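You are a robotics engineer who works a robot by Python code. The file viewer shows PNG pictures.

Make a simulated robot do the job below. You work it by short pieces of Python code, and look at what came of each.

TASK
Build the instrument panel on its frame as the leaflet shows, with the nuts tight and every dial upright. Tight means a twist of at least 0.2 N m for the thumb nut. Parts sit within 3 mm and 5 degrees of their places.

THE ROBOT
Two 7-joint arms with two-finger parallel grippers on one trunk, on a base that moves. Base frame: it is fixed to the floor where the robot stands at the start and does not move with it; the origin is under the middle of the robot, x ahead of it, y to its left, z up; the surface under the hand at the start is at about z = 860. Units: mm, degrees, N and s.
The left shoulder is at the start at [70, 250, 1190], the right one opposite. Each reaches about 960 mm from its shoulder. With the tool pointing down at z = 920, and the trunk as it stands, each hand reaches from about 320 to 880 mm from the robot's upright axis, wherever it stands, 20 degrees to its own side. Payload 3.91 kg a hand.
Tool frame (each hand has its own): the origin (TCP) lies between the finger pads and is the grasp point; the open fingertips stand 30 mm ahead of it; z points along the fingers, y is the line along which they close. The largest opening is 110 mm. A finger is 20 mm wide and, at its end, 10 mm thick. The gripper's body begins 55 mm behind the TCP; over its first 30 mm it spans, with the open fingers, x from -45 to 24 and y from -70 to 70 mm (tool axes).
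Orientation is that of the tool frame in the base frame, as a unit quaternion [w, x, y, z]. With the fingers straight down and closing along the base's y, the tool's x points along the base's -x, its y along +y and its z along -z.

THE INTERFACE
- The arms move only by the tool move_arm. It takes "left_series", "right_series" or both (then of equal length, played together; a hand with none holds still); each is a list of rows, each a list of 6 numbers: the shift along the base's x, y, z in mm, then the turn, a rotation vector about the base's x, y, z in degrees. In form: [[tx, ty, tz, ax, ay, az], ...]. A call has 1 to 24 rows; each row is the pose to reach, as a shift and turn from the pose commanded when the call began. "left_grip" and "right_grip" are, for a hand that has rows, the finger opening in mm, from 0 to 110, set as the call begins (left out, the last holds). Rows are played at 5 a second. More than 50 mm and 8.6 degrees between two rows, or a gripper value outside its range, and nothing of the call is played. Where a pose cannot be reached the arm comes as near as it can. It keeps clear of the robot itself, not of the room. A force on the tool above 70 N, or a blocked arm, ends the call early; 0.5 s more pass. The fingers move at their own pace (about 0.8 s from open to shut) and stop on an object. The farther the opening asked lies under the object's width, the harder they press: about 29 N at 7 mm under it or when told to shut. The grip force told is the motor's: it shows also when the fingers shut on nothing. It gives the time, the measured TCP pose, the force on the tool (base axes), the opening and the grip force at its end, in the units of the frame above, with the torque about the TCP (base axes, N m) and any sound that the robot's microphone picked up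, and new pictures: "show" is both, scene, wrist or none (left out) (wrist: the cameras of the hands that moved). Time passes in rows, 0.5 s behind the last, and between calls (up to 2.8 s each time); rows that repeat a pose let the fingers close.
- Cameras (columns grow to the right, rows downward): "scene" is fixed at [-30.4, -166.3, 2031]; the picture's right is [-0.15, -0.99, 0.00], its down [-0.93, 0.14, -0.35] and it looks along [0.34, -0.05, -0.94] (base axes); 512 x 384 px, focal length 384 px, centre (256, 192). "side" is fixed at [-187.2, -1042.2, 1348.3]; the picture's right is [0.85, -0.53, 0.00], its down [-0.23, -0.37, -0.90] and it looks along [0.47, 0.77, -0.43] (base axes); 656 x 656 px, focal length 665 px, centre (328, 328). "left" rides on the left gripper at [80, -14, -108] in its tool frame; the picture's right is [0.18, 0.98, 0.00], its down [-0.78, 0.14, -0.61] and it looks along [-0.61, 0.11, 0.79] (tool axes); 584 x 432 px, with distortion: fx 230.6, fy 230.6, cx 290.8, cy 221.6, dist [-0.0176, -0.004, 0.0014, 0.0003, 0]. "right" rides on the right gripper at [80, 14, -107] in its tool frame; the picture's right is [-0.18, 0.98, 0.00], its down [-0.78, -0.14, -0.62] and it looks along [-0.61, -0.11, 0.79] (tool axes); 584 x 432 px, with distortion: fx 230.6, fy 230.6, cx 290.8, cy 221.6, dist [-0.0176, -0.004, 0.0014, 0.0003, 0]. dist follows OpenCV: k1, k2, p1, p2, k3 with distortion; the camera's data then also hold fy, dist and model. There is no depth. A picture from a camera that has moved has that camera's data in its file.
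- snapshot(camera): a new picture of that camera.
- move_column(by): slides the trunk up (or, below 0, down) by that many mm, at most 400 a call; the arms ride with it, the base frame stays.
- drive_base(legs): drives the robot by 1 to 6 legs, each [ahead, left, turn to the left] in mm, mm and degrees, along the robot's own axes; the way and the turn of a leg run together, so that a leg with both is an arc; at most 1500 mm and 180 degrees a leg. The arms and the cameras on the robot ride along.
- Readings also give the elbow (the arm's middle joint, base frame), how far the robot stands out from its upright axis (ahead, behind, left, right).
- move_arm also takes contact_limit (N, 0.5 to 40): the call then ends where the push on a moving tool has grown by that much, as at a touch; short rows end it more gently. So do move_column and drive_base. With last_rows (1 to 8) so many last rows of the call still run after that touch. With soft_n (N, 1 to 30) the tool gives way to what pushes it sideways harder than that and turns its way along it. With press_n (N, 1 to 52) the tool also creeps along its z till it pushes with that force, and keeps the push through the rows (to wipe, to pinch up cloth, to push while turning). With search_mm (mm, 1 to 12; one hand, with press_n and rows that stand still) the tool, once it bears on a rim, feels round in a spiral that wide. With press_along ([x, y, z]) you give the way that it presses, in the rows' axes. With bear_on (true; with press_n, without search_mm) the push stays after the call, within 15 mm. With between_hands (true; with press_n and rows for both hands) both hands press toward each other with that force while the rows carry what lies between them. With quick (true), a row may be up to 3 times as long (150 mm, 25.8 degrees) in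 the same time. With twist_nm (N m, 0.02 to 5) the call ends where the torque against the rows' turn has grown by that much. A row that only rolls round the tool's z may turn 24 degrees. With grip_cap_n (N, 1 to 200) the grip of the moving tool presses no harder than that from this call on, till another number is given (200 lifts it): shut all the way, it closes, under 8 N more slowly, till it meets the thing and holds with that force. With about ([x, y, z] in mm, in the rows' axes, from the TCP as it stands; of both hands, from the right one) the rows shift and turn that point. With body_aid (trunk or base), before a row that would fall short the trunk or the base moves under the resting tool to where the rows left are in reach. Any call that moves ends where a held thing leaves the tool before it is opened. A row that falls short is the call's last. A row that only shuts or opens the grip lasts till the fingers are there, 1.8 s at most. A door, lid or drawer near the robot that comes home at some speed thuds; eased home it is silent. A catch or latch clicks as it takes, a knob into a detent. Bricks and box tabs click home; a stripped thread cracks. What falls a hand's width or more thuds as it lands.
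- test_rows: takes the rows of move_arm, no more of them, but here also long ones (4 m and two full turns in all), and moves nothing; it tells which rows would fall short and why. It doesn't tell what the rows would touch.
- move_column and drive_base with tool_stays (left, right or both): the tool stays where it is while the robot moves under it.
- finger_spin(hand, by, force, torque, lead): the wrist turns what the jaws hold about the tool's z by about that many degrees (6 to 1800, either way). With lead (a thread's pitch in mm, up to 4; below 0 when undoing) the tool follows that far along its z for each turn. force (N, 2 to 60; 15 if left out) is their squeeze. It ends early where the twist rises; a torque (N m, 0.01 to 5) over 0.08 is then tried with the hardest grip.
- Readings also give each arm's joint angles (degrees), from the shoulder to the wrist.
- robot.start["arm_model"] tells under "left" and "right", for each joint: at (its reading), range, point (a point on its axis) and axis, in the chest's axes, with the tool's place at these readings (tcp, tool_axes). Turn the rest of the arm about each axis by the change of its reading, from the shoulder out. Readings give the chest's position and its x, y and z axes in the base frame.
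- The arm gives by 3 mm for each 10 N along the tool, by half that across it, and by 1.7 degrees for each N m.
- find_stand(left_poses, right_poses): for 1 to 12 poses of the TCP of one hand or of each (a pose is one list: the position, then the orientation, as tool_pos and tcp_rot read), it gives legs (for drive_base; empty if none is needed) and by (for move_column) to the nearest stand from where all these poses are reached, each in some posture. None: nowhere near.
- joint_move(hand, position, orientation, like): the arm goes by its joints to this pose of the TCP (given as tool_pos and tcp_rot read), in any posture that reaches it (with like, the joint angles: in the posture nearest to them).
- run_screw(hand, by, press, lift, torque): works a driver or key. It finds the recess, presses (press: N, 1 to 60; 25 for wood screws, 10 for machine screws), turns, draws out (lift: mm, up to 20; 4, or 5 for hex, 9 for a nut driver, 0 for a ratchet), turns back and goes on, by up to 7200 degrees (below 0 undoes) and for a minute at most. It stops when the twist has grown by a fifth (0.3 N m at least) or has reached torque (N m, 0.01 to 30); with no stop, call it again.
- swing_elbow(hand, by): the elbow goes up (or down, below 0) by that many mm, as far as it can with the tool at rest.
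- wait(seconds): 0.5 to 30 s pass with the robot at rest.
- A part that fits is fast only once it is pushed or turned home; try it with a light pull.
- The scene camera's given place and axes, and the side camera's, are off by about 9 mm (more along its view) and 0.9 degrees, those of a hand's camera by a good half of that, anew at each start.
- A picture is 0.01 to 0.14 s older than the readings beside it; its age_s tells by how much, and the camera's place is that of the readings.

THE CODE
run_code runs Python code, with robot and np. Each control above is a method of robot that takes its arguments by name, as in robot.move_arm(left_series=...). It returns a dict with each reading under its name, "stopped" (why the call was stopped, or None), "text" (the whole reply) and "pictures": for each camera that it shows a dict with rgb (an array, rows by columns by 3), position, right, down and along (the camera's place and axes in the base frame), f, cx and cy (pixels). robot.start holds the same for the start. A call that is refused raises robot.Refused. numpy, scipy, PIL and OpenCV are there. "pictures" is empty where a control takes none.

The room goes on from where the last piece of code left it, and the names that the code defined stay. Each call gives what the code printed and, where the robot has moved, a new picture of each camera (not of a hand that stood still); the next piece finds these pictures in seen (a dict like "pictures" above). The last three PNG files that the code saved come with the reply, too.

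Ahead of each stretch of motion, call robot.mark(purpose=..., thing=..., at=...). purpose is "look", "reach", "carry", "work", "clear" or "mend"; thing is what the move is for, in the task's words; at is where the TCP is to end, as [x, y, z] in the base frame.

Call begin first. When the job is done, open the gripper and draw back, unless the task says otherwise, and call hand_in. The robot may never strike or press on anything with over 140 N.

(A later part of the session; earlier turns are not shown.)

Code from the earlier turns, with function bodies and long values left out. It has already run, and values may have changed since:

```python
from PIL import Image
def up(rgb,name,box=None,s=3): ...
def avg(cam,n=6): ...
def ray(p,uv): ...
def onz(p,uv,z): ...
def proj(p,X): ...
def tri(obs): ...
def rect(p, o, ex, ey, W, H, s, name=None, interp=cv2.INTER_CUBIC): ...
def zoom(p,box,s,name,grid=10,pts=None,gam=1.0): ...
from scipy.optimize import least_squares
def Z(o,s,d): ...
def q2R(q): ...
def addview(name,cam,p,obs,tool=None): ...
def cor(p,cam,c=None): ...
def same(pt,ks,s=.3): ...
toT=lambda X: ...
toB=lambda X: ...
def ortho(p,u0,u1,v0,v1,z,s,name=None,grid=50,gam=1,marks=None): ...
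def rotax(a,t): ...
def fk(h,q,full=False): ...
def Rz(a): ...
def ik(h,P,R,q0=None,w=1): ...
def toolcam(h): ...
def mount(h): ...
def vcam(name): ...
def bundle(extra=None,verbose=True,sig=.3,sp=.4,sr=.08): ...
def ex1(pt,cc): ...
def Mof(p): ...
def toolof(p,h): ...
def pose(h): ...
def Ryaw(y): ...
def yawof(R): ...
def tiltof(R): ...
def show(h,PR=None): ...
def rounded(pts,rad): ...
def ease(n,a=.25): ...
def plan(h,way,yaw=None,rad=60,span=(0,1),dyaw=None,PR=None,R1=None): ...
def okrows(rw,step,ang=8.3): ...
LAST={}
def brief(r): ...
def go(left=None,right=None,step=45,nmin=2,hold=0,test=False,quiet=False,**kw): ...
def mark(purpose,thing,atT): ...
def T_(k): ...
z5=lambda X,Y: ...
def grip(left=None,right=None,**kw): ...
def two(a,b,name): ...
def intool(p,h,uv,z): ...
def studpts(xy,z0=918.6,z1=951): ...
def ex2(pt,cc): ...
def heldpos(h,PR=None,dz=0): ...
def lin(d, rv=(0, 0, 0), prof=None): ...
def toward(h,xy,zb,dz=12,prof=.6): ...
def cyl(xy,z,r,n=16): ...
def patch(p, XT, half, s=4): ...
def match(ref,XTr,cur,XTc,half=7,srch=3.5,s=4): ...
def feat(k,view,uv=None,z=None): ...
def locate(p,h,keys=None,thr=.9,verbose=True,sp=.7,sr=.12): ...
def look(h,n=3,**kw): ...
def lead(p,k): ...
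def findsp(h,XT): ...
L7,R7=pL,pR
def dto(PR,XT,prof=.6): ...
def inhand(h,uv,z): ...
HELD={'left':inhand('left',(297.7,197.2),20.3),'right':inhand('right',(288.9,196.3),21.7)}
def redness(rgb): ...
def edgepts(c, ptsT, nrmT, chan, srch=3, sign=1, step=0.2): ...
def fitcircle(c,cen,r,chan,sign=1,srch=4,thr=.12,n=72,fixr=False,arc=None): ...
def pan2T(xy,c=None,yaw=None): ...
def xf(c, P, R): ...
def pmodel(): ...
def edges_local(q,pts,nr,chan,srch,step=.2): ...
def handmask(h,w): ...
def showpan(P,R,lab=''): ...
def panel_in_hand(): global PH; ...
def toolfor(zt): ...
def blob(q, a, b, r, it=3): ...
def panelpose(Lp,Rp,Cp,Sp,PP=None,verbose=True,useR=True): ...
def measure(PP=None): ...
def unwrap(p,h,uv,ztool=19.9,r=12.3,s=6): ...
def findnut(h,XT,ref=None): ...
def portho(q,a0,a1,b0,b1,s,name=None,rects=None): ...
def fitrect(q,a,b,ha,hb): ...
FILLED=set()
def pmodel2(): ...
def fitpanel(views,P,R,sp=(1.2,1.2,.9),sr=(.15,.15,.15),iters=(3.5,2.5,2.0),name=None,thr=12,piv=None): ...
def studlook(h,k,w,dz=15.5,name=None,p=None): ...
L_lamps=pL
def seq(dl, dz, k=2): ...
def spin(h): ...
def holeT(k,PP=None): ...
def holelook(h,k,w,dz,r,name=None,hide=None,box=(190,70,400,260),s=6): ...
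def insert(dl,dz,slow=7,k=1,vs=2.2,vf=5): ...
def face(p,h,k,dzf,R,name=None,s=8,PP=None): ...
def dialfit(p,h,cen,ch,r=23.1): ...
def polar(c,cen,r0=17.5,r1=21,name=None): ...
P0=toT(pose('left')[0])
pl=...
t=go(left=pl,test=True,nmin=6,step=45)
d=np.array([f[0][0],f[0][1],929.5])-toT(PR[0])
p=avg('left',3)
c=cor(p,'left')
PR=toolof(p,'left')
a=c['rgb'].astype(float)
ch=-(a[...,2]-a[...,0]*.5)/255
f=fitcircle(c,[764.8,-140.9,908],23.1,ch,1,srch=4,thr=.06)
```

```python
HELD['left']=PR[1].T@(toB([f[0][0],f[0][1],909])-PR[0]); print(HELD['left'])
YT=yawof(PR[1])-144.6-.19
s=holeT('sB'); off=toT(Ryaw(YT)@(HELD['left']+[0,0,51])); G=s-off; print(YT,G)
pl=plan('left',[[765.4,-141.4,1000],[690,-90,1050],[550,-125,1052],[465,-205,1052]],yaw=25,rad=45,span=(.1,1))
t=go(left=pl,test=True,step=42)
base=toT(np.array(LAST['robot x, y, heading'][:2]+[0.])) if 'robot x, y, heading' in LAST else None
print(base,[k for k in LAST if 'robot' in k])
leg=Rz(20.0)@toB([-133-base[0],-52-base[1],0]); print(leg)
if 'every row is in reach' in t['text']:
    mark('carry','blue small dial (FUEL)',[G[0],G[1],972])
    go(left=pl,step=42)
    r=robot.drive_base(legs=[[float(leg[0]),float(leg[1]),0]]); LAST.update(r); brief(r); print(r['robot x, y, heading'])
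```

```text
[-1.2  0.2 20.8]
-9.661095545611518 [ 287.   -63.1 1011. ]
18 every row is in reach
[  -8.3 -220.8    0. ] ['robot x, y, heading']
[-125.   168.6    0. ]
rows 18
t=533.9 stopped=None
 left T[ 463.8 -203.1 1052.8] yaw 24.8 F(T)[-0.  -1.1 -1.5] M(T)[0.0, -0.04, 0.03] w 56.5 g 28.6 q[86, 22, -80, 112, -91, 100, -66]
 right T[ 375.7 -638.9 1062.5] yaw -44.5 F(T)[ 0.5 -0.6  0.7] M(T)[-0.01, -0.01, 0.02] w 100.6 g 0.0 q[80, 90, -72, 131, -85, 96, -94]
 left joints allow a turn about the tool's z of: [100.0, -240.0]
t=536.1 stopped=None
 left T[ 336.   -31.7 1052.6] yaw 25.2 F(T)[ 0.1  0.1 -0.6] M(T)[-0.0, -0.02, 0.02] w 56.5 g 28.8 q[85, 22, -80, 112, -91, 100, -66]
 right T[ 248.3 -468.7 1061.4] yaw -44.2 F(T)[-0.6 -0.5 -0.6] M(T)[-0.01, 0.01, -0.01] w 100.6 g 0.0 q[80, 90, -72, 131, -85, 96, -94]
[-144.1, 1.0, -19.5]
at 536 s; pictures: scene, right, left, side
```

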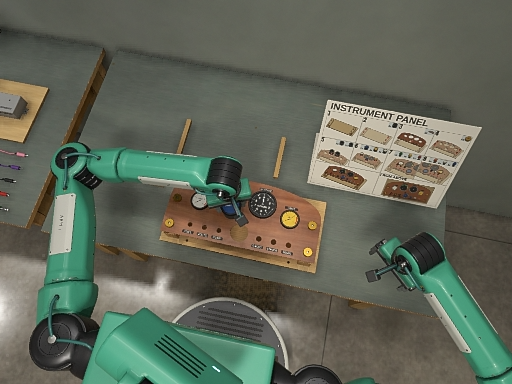

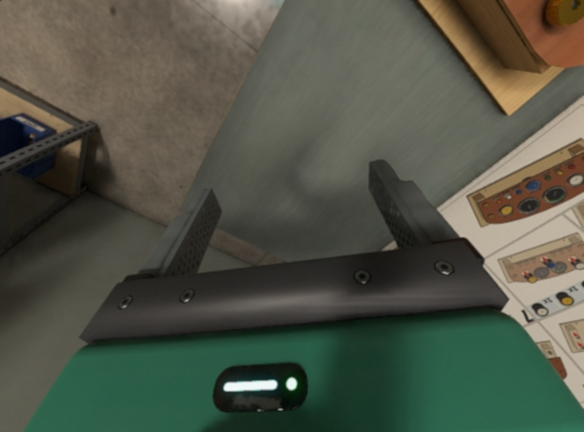

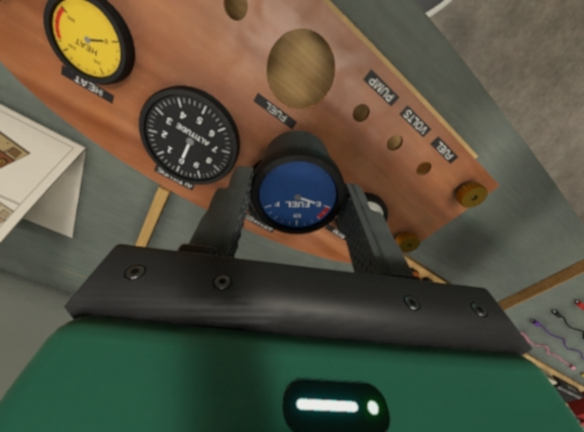

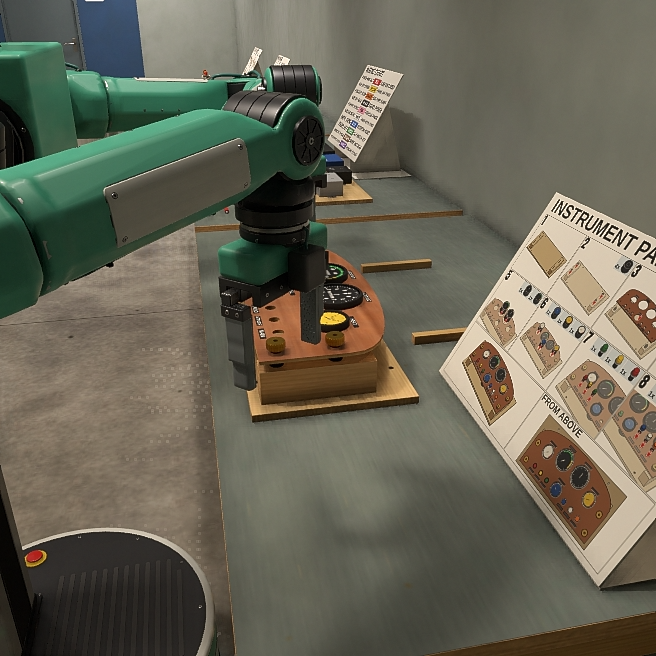

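```python
pl=plan('left',[[G[0],G[1],1048],[G[0],G[1],G[2]+14]],yaw=YT,rad=20,span=(0,.95))
n=next(n for n in range(4,25) if okrows(pl(n),42)); rows=pl(n); deep=list(rows[-1]); deep[2]-=55
t=robot.test_rows(left_series=rows+[deep]); print(n,t['text'])
if 'every row is in reach' in t['text']:
    go(left=pl,step=42,nmin=4)
    p,PR,e,im=holelook('left','sB',57,51,25.2,'a.png')
```

```text
6 every row is in reach
rows 6
t=537.6 stopped=None
 left T[ 288.3  -64.9 1024.2] yaw -9.9 F(T)[-0.2 -0.3 -0.3] M(T)[-0.02, 0.0, 0.02] w 56.5 g 28.5 q[83, 17, -82, 116, -93, 98, -92]
 right T[ 248.  -468.3 1061.6] yaw -44.2 F(T)[ 0.6 -0.5  0.5] M(T)[0.0, 0.02, -0.03] w 100.6 g 0.1 q[80, 90, -72, 131, -85, 96, -94]
 left joints allow a turn about the tool's z of: [80.0, -260.0]
panel fit [0.74, 0.0, -0.5, -0.01, 0.02, -0.07] n 251 med px 0.15 bias [0.02, 0.34]
left sB hole [288.93, -63.11, 938.71] held-hole [1.58, 0.02, 13.64] yaw -9.8 tilt [-0.08, 0.02]
at 538 s; pictures: scene, left, side, a.png
```

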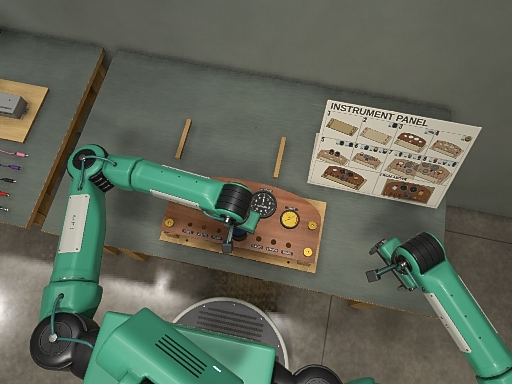

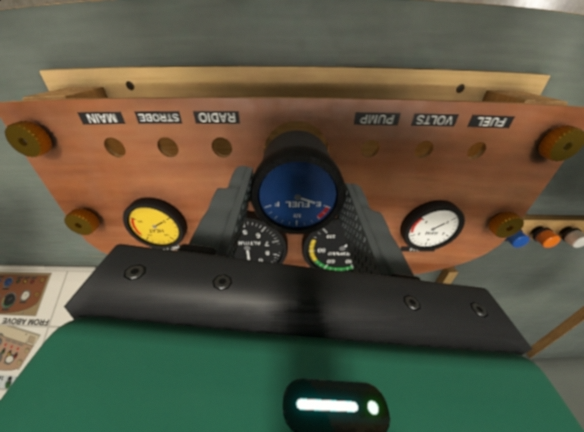

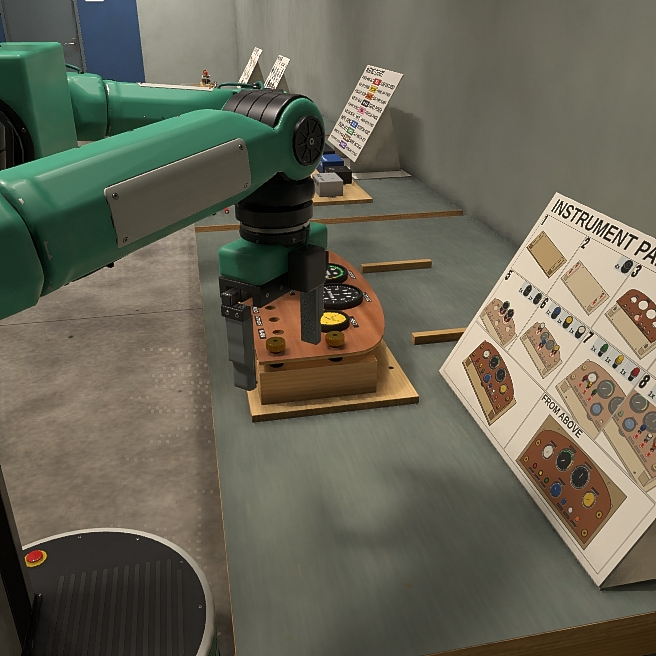

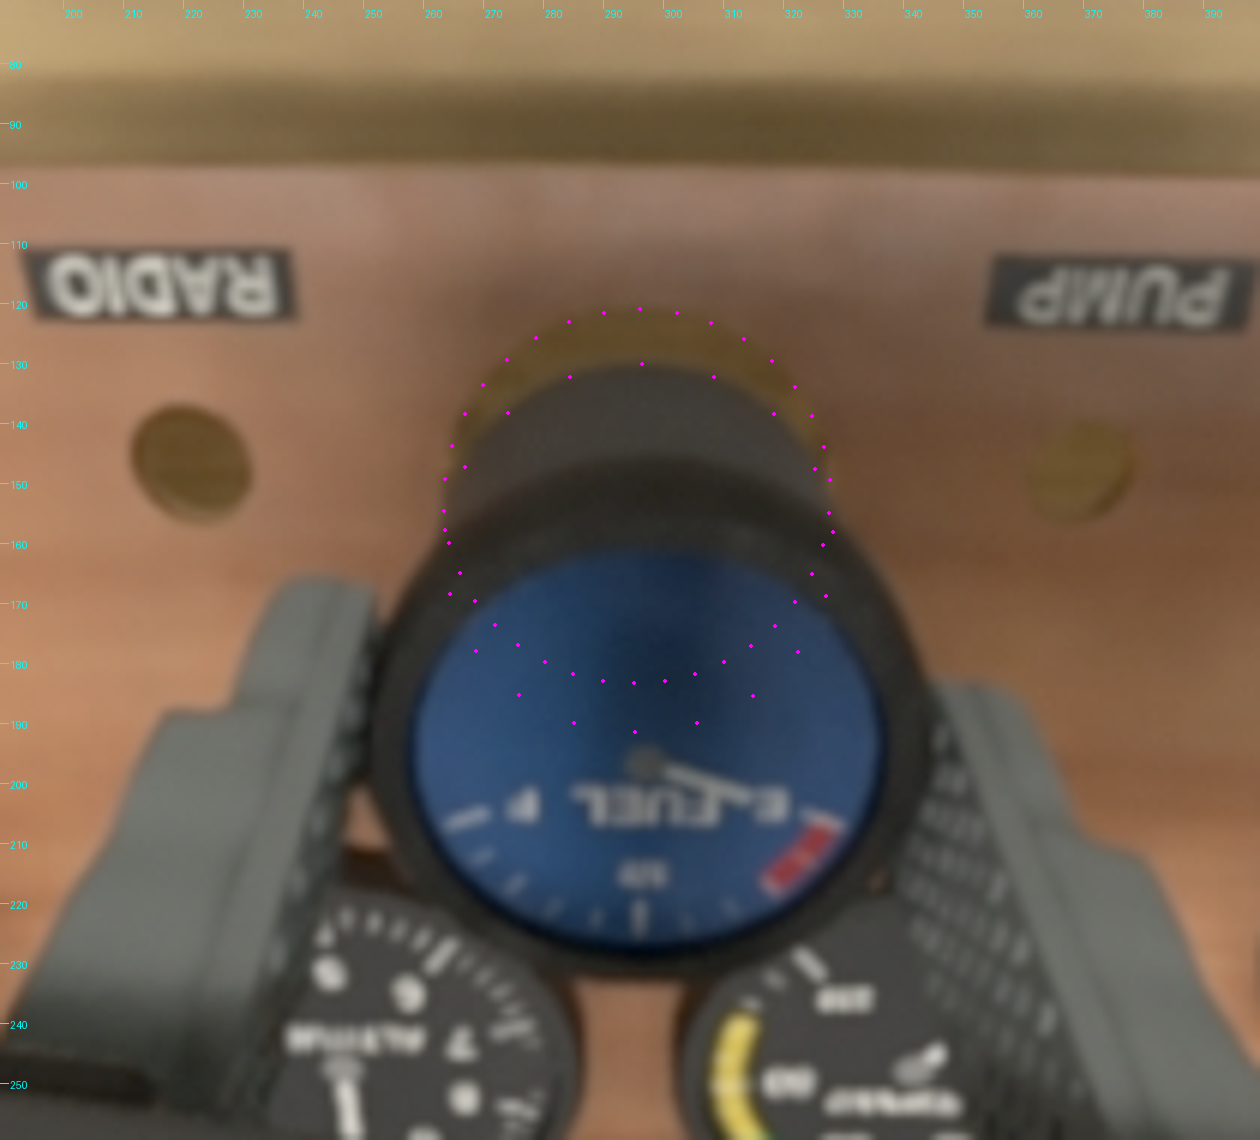

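```python
go(left=lin([-e[0]*.75,-e[1]*.75,-(e[2]-3.5)],prof=.7),nmin=3,step=8,quiet=True)
p,PR,e,im=holelook('left','sB',57,51,25.2,'a.png')
```

```text
panel fit [-0.94, 0.58, -1.18, 0.1, 0.06, -0.02] n 245 med px 0.16 bias [-0.09, 0.33]
left sB hole [287.21, -62.44, 938.04] held-hole [-1.81, 1.46, 4.53] yaw -9.6 tilt [-0.27, 0.09]
at 539 s; pictures: scene, left, side, a.png
```

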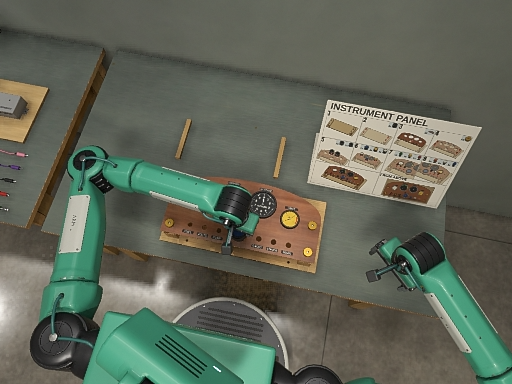

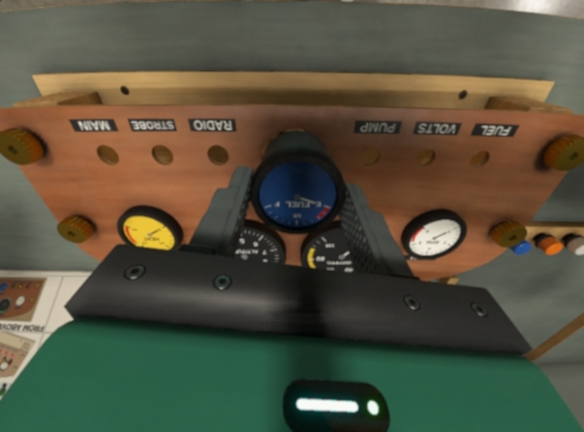

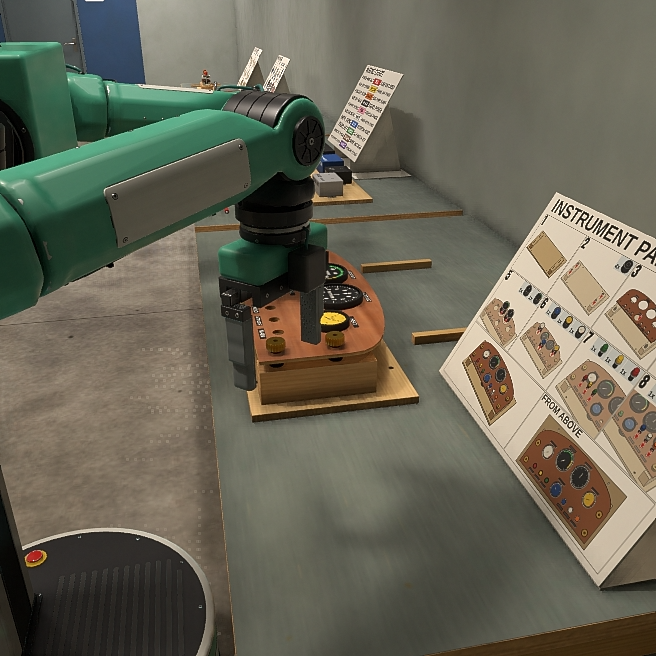

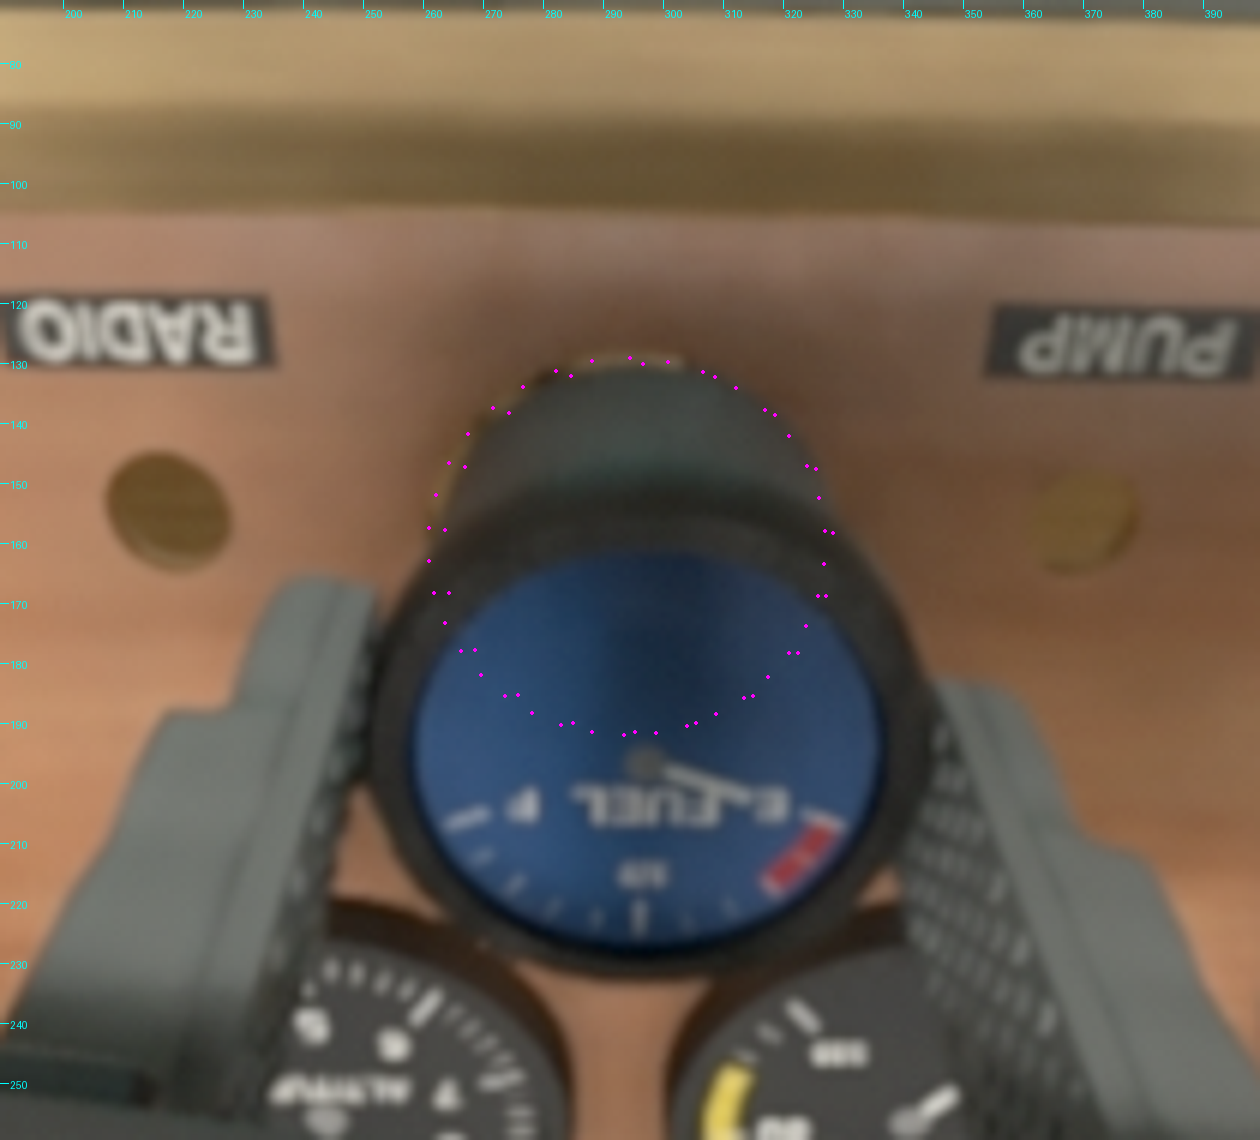

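```python
z0=toT(PR[0])[2]
r=robot.move_arm(left_series=insert(-e[:2]*.9,e[2]+39+2,slow=8),contact_limit=7); brief(r)
zz=toT(pose('left')[0])[2]; print('went',z0-zz)
if z0-zz>39:
    r=robot.move_arm(left_series=[[0]*6]*2,press_n=12); brief(r)
p=avg('left',3); c=cor(p,'left'); PR=toolof(p,'left'); show('left',PR); print(heldpos('left',PR))
im=face(p,'left','sB',10.7,45,'a.png')
print(polar(c,heldpos('left',PR)-[0,0,1])[1])
```

```text
t=540.4 stopped=stopped in row 7 (left hand): the force on the tool changed by as much as was asked; the commanded pose now lies on the row's line, as far along as the tool got
 left T[ 287.7  -64.4 1008.3] yaw -9.5 F(T)[-0.5  1.  -1.6] M(T)[0.03, -0.02, -0.01] w 56.5 g 29.2 q[82, 17, -84, 116, -95, 97, -92]
 right T[ 247.8 -468.4 1061.6] yaw -44.2 F(T)[-0.5 -0.5  0.3] M(T)[0.03, 0.01, 0.01] w 100.6 g 0.0 q[80, 90, -72, 131, -85, 96, -94]
 left joints allow a turn about the tool's z of: [80.0, -260.0]
 stopped in row 7 (left hand): the force on the tool changed by as much as was asked; the commanded pose now lies on the row's line, as far along as the tool got
went 6.040952435824693
left T [286.7, -63.87, 1008.37] yaw -9.70 tilt [-0.09, 0.29]
[287.9 -63.8 987.5]
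[(0.75, 52), (42.75, 25), (70.75, 81), (289.25, 71), (317.25, 31)]
at 540 s; pictures: scene, left, side, a.png
```

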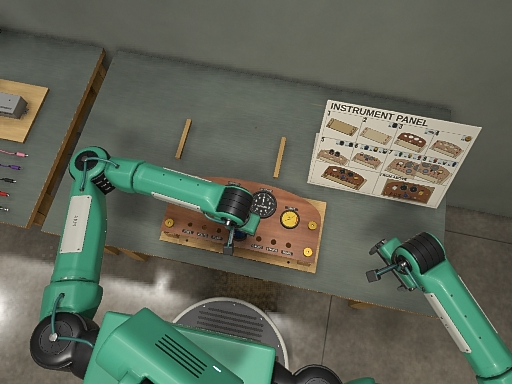

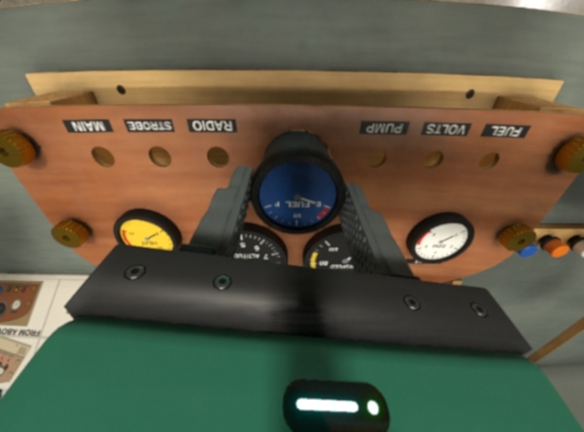

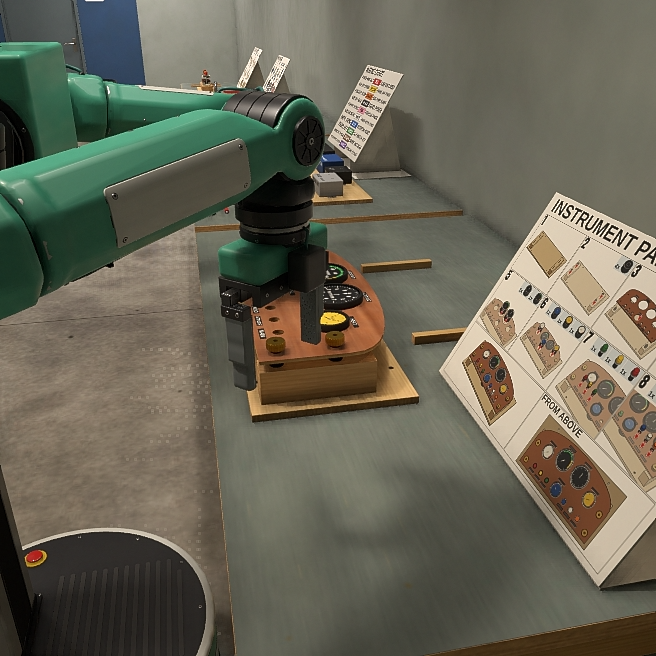

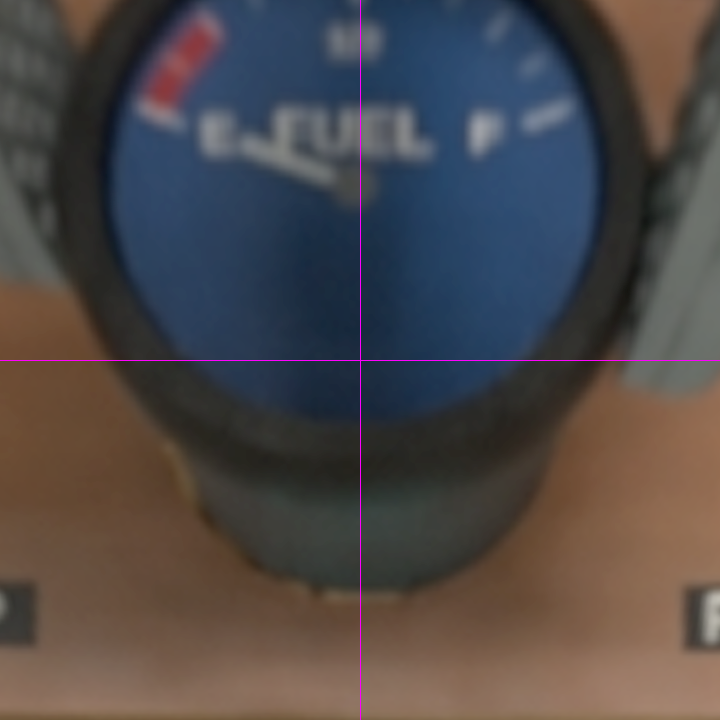

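```python
p,PR,e,im=holelook('left','sB',57,51,25.2,None)
two(zoom(p,(245,115,345,200),8,None,10,None,gam=.55),im.crop((330,270,930,780)).resize((800,680)),'a.png')
```

```text
panel fit [-0.21, 0.02, 0.09, 0.13, -0.01, -0.11] n 243 med px 0.17 bias [-0.01, 0.34]
left sB hole [288.01, -62.95, 939.3] held-hole [-0.19, -0.61, -2.76] yaw -9.7 tilt [-0.09, 0.29]
at 540 s; pictures: a.png
```

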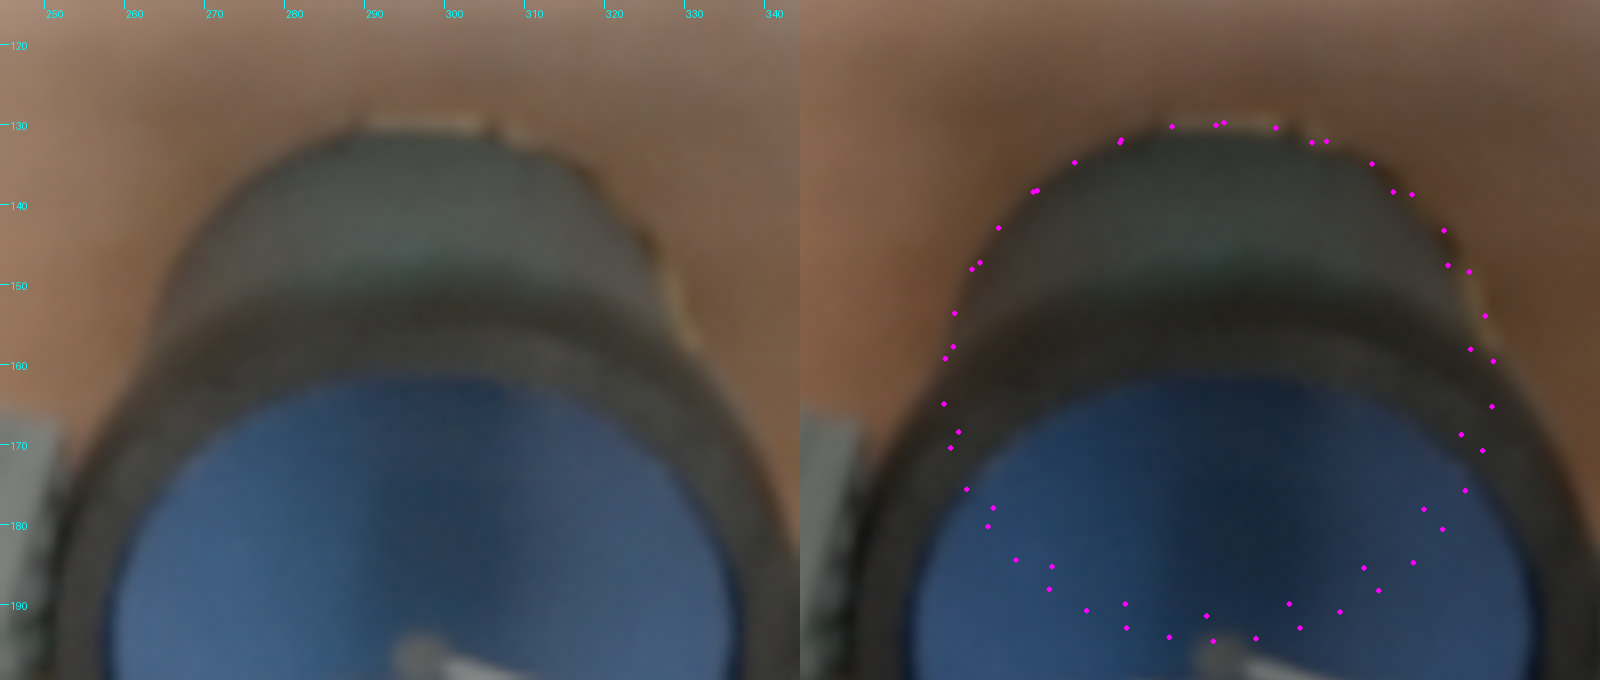

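```python
z0=toT(PR[0])[2]
r=robot.move_arm(left_series=insert([.15,.65],e[2]+39+2,slow=2,k=0),contact_limit=8); brief(r)
zz=toT(pose('left')[0])[2]; print('went',z0-zz)
if z0-zz>33:
    r=robot.move_arm(left_series=[[0]*6]*2,press_n=12); brief(r)
p=avg('left',3); c=cor(p,'left'); PR=toolof(p,'left'); show('left',PR); print(heldpos('left',PR))
im=face(p,'left','sB',10.7,45,'a.png')
print(polar(c,heldpos('left',PR)-[0,0,1])[1])
```

```text
t=542.3 stopped=None
 left T[286.8 -64.  971.9] yaw -9.5 F(T)[-1.4  0.4 -1. ] M(T)[-0.01, 0.02, -0.02] w 56.5 g 29.2 q[79, 18, -87, 116, -99, 94, -93]
 right T[ 248.  -468.5 1061.5] yaw -44.2 F(T)[0.1 0.1 0. ] M(T)[0.0, -0.01, -0.01] w 100.6 g 0.0 q[80, 90, -72, 131, -85, 96, -94]
 left joints allow a turn about the tool's z of: [80.0, -270.0]
went 37.696545563454265
t=542.9 stopped=None
 left T[286.7 -63.9 971.9] yaw -9.6 F(T)[-0.   1.6 13.1] M(T)[0.03, -0.03, -0.01] w 56.5 g 29.4 q[79, 18, -87, 116, -100, 94, -93]
 right T[ 248.7 -466.8 1061.9] yaw -44.2 F(T)[-0.1  1.4  0.1] M(T)[0.03, -0.04, -0.01] w 100.6 g 0.1 q[80, 90, -72, 131, -85, 96, -94]
 left joints allow a turn about the tool's z of: [80.0, -270.0]
left T [286.17, -63.65, 970.83] yaw -9.52 tilt [-0.05, -0.02]
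[287.4 -63.7 950. ]
[(0.5, 44), (70.5, 80), (289.0, 67), (317.0, 29)]
at 543 s; pictures: scene, left, side, a.png
```

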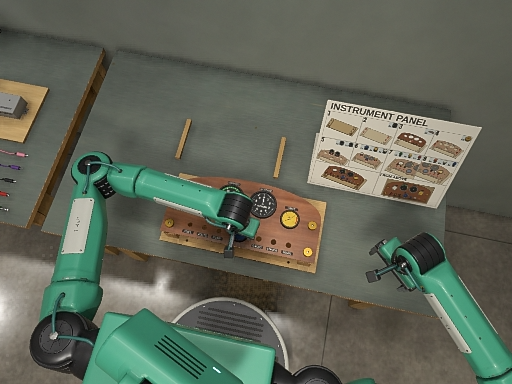

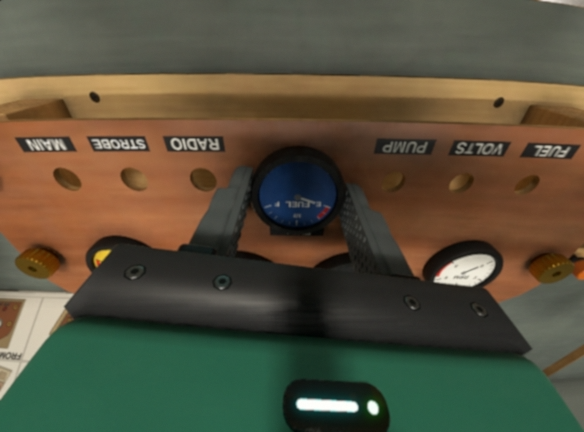

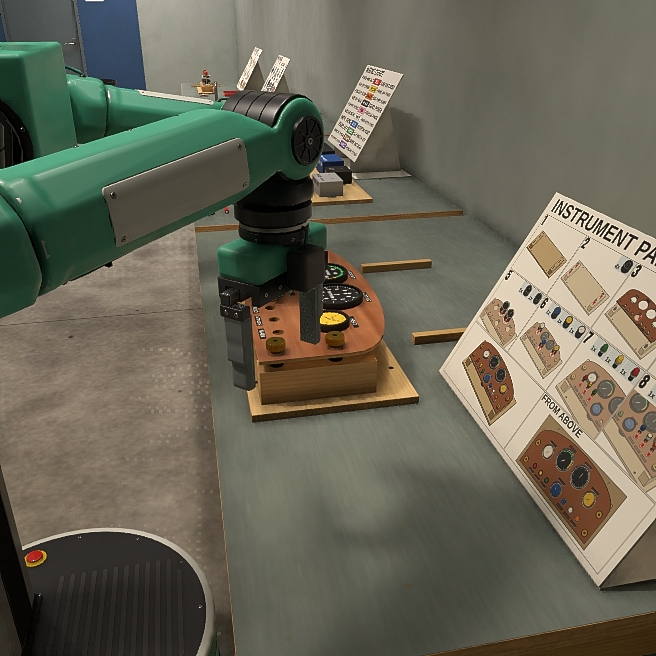

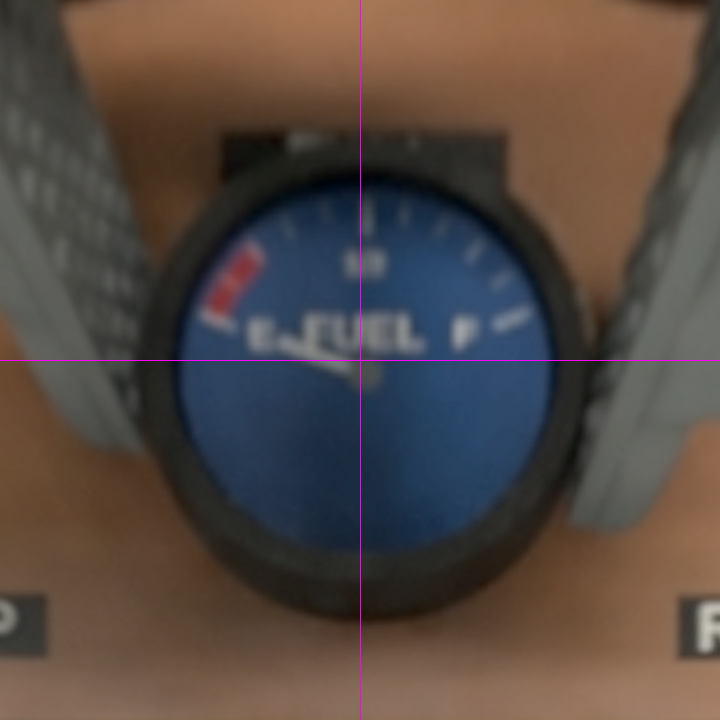

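```python
FILLED.add('sB')
ims=[]
for nme in ['L7','L_lamps','L18','L19']:
    q=globals()[nme]; cq=cor(q,'left'); print(nme,toT(cq['position']).round(0), proj(cq,toB(np.array([[422,467,890],[422,242,890]]))).round(0).tolist())
    ims.append(Image.fromarray(q['rgb']))
W=Image.new('RGB',(1168,864))
for i,m in enumerate(ims): W.paste(m,((i%2)*584,(i//2)*432))
W.save('a.png')
```

```text
L7 [ 466.  329. 1018.] [[463.0, 210.0], [292.0, 224.0]]
L_lamps [ 555.  319. 1019.] [[495.0, 246.0], [-821.0, 1696.0]]
L18 [ 354.  262. 1069.] [[249.0, 270.0], [175.0, 17.0]]
L19 [ 354.  265. 1042.] [[245.0, 287.0], [152.0, 6.0]]
at 543 s; pictures: a.png
```

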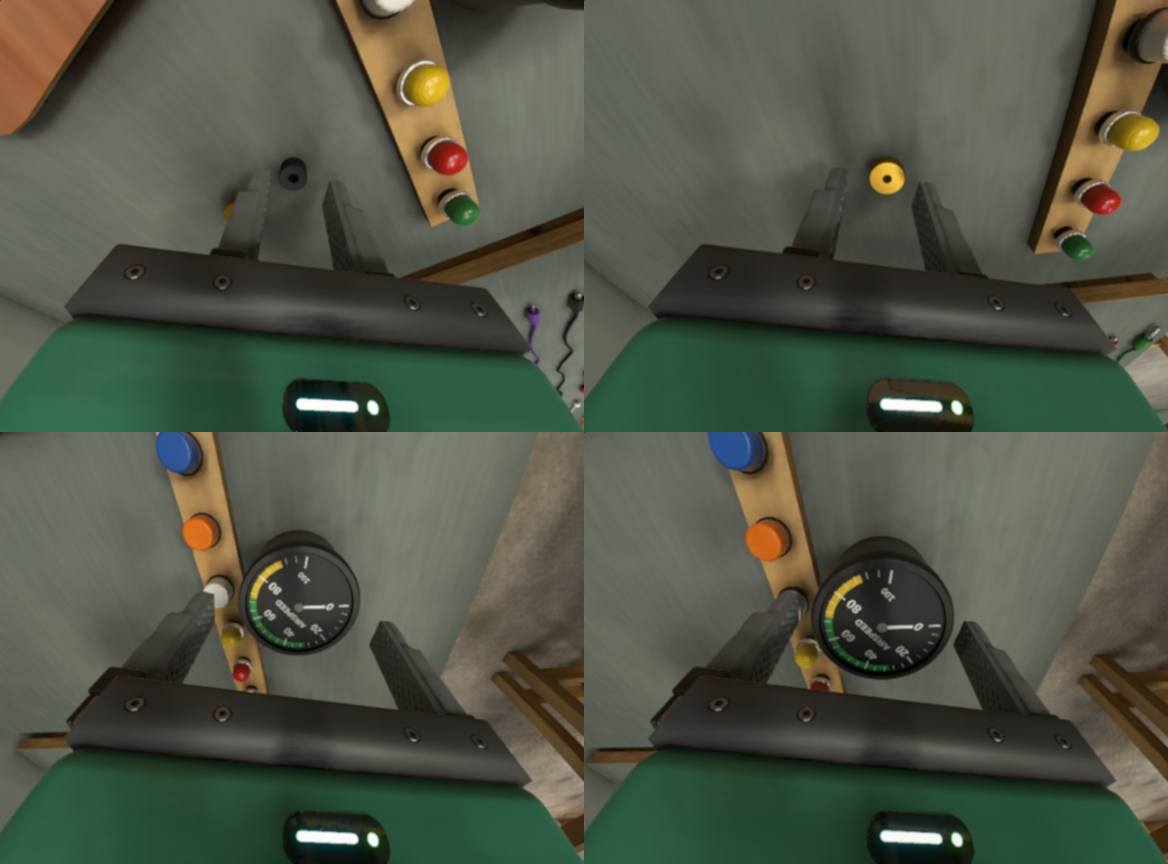

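```python
c7=cor(L7,'left'); cl=cor(L_lamps,'left')
a=zoom(L7,(385,45,495,235),5,None,10,None,gam=.8); b=zoom(L_lamps,(440,80,584,270),5,None,10,None,gam=.8); two(a,b,'a.png')
pn=avg('left',4); Image.fromarray(pn['rgb']).resize((1168,864)).save('c.png')
ps=avg('side',6); zoom(ps,(540,340,656,400),10,'b.png',10,None)
```

```text
at 543 s; pictures: a.png, c.png, b.png
```

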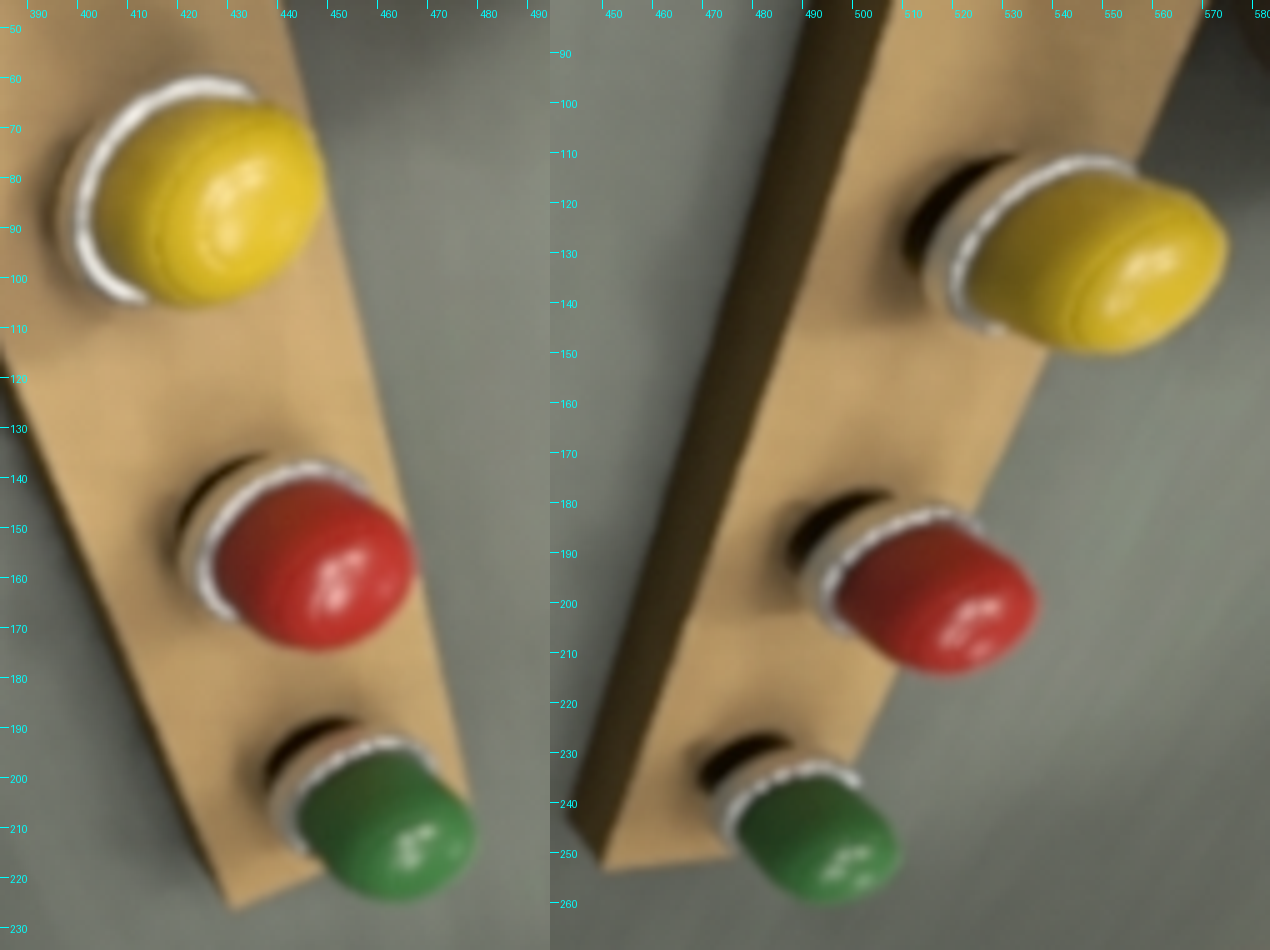

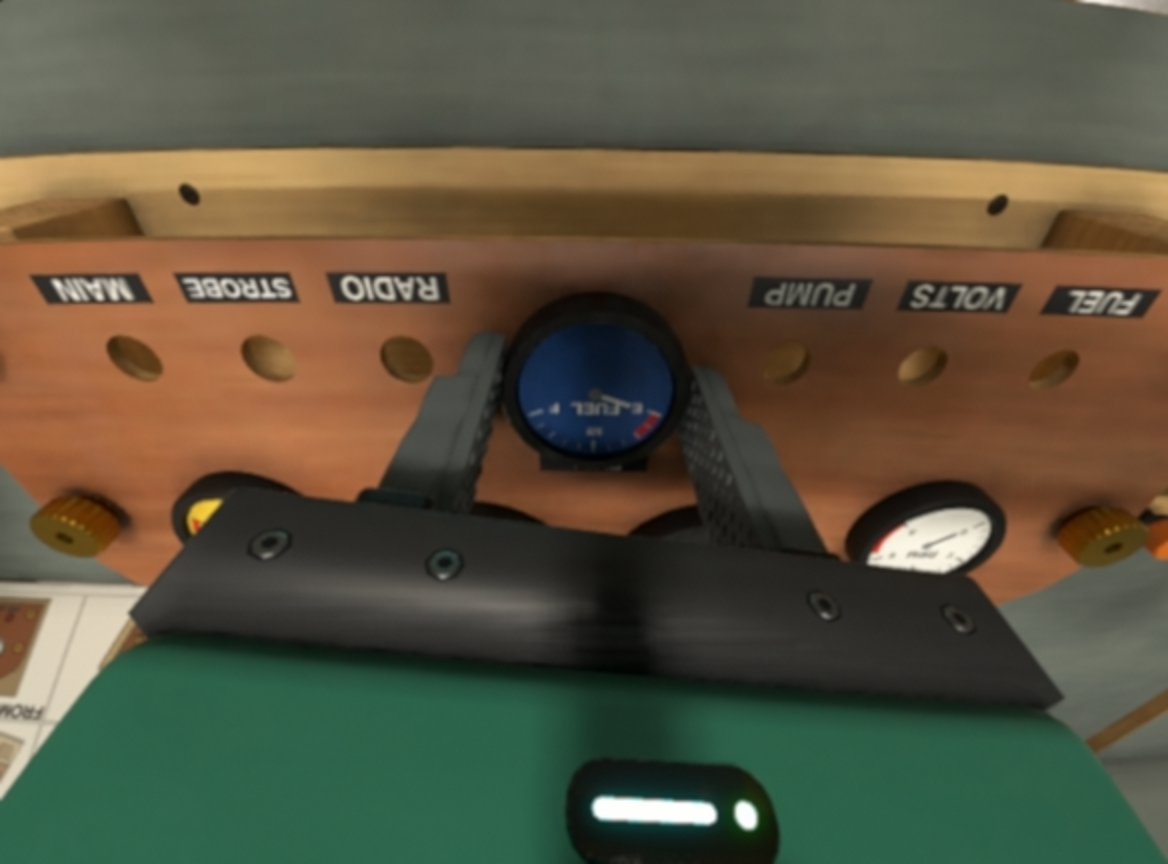

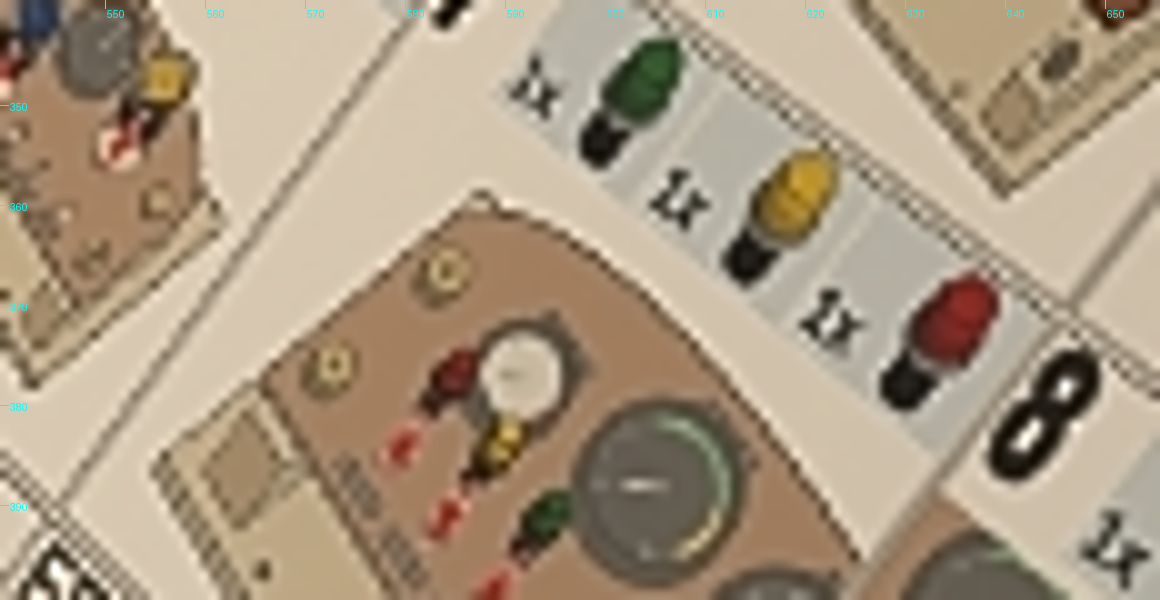

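```python
A=lambda x,y:(385+x/5-.5,45+y/5-.5); B=lambda x,y:(440+(x-550)/5-.5,80+y/5-.5)
# rack top corner, and bottom corner
print('rack corner',tri([(c7,A(232,910)),(cl,B(603,870))]))
X=tri([(c7,A(232,910)),(cl,B(603,870))]); X=X[0] if isinstance(X,tuple) else X; print(toT(X))
ring={'y':([A(145,303),A(90,280),A(74,215),A(95,150),A(140,100),A(205,76),A(250,88)],[B(1000,332),B(958,312),B(948,265),B(975,215),B(1030,172),B(1090,155),B(1135,168)]),
      'r':([A(232,620),A(203,590),A(197,545),A(220,500),A(265,468),A(312,459),A(360,480)],[B(850,635),B(825,605),B(825,570),B(855,535),B(900,512),B(940,505),B(978,525)]),
      'g':([A(305,848),A(290,815),A(300,780),A(335,748),A(385,736),A(425,752)],[B(737,840),B(720,812),B(735,785),B(775,765),B(820,759),B(858,780)])}
for k,v0 in (('y',377),('r',422),('g',467)):
    def res(x):
        o=[]
        for cc,pp in zip((c7,cl),ring[k]):
            for uv in pp:
                Xq=toT(onz(cc,uv,x[2])).ravel(); o.append(np.hypot(*(Xq[:2]-x[:2]))-x[3])
        return o
    s=least_squares(res,[422,v0,882,11]); print(k,s.x.round(2),np.std(s.fun).round(2))
```

```text
rack corner (array([581. , 311.6, 871.2]), [array([0.2, 0.5]), array([-0.1, -0.5])])
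[440.3 490.8 871.2]
y [421.4 378.9 882.1  10.4] 0.44
r [421.9 423.1 882.4  10.3] 0.61
g [421.2 469.1 880.3   9.9] 0.51
at 543 s; pictures: none, as the robot has not moved
```

```python
def lampm(xy,zc=882):
    return cyl(xy,zc,10.4,24)+cyl(xy,zc-4,10.4,24)+cyl(xy,zc+13,8.7,24)+[toB([xy[0],xy[1],zc+19])]
pts=lampm((421.4,378.9))+lampm((421.7,423.3))
a=zoom(L7,(385,50,475,180),7,None,10,proj(c7,pts),gam=.7); b=zoom(L_lamps,(480,100,584,230),7,None,10,proj(cl,pts),gam=.7); two(a,b,'a.png')
a=zoom(L7,(385,50,475,180),7,None,10,None,gam=.7); b=zoom(L_lamps,(480,100,584,230),7,None,10,None,gam=.7); two(a,b,'b.png')
```

```text
at 543 s; pictures: a.png, b.png
```

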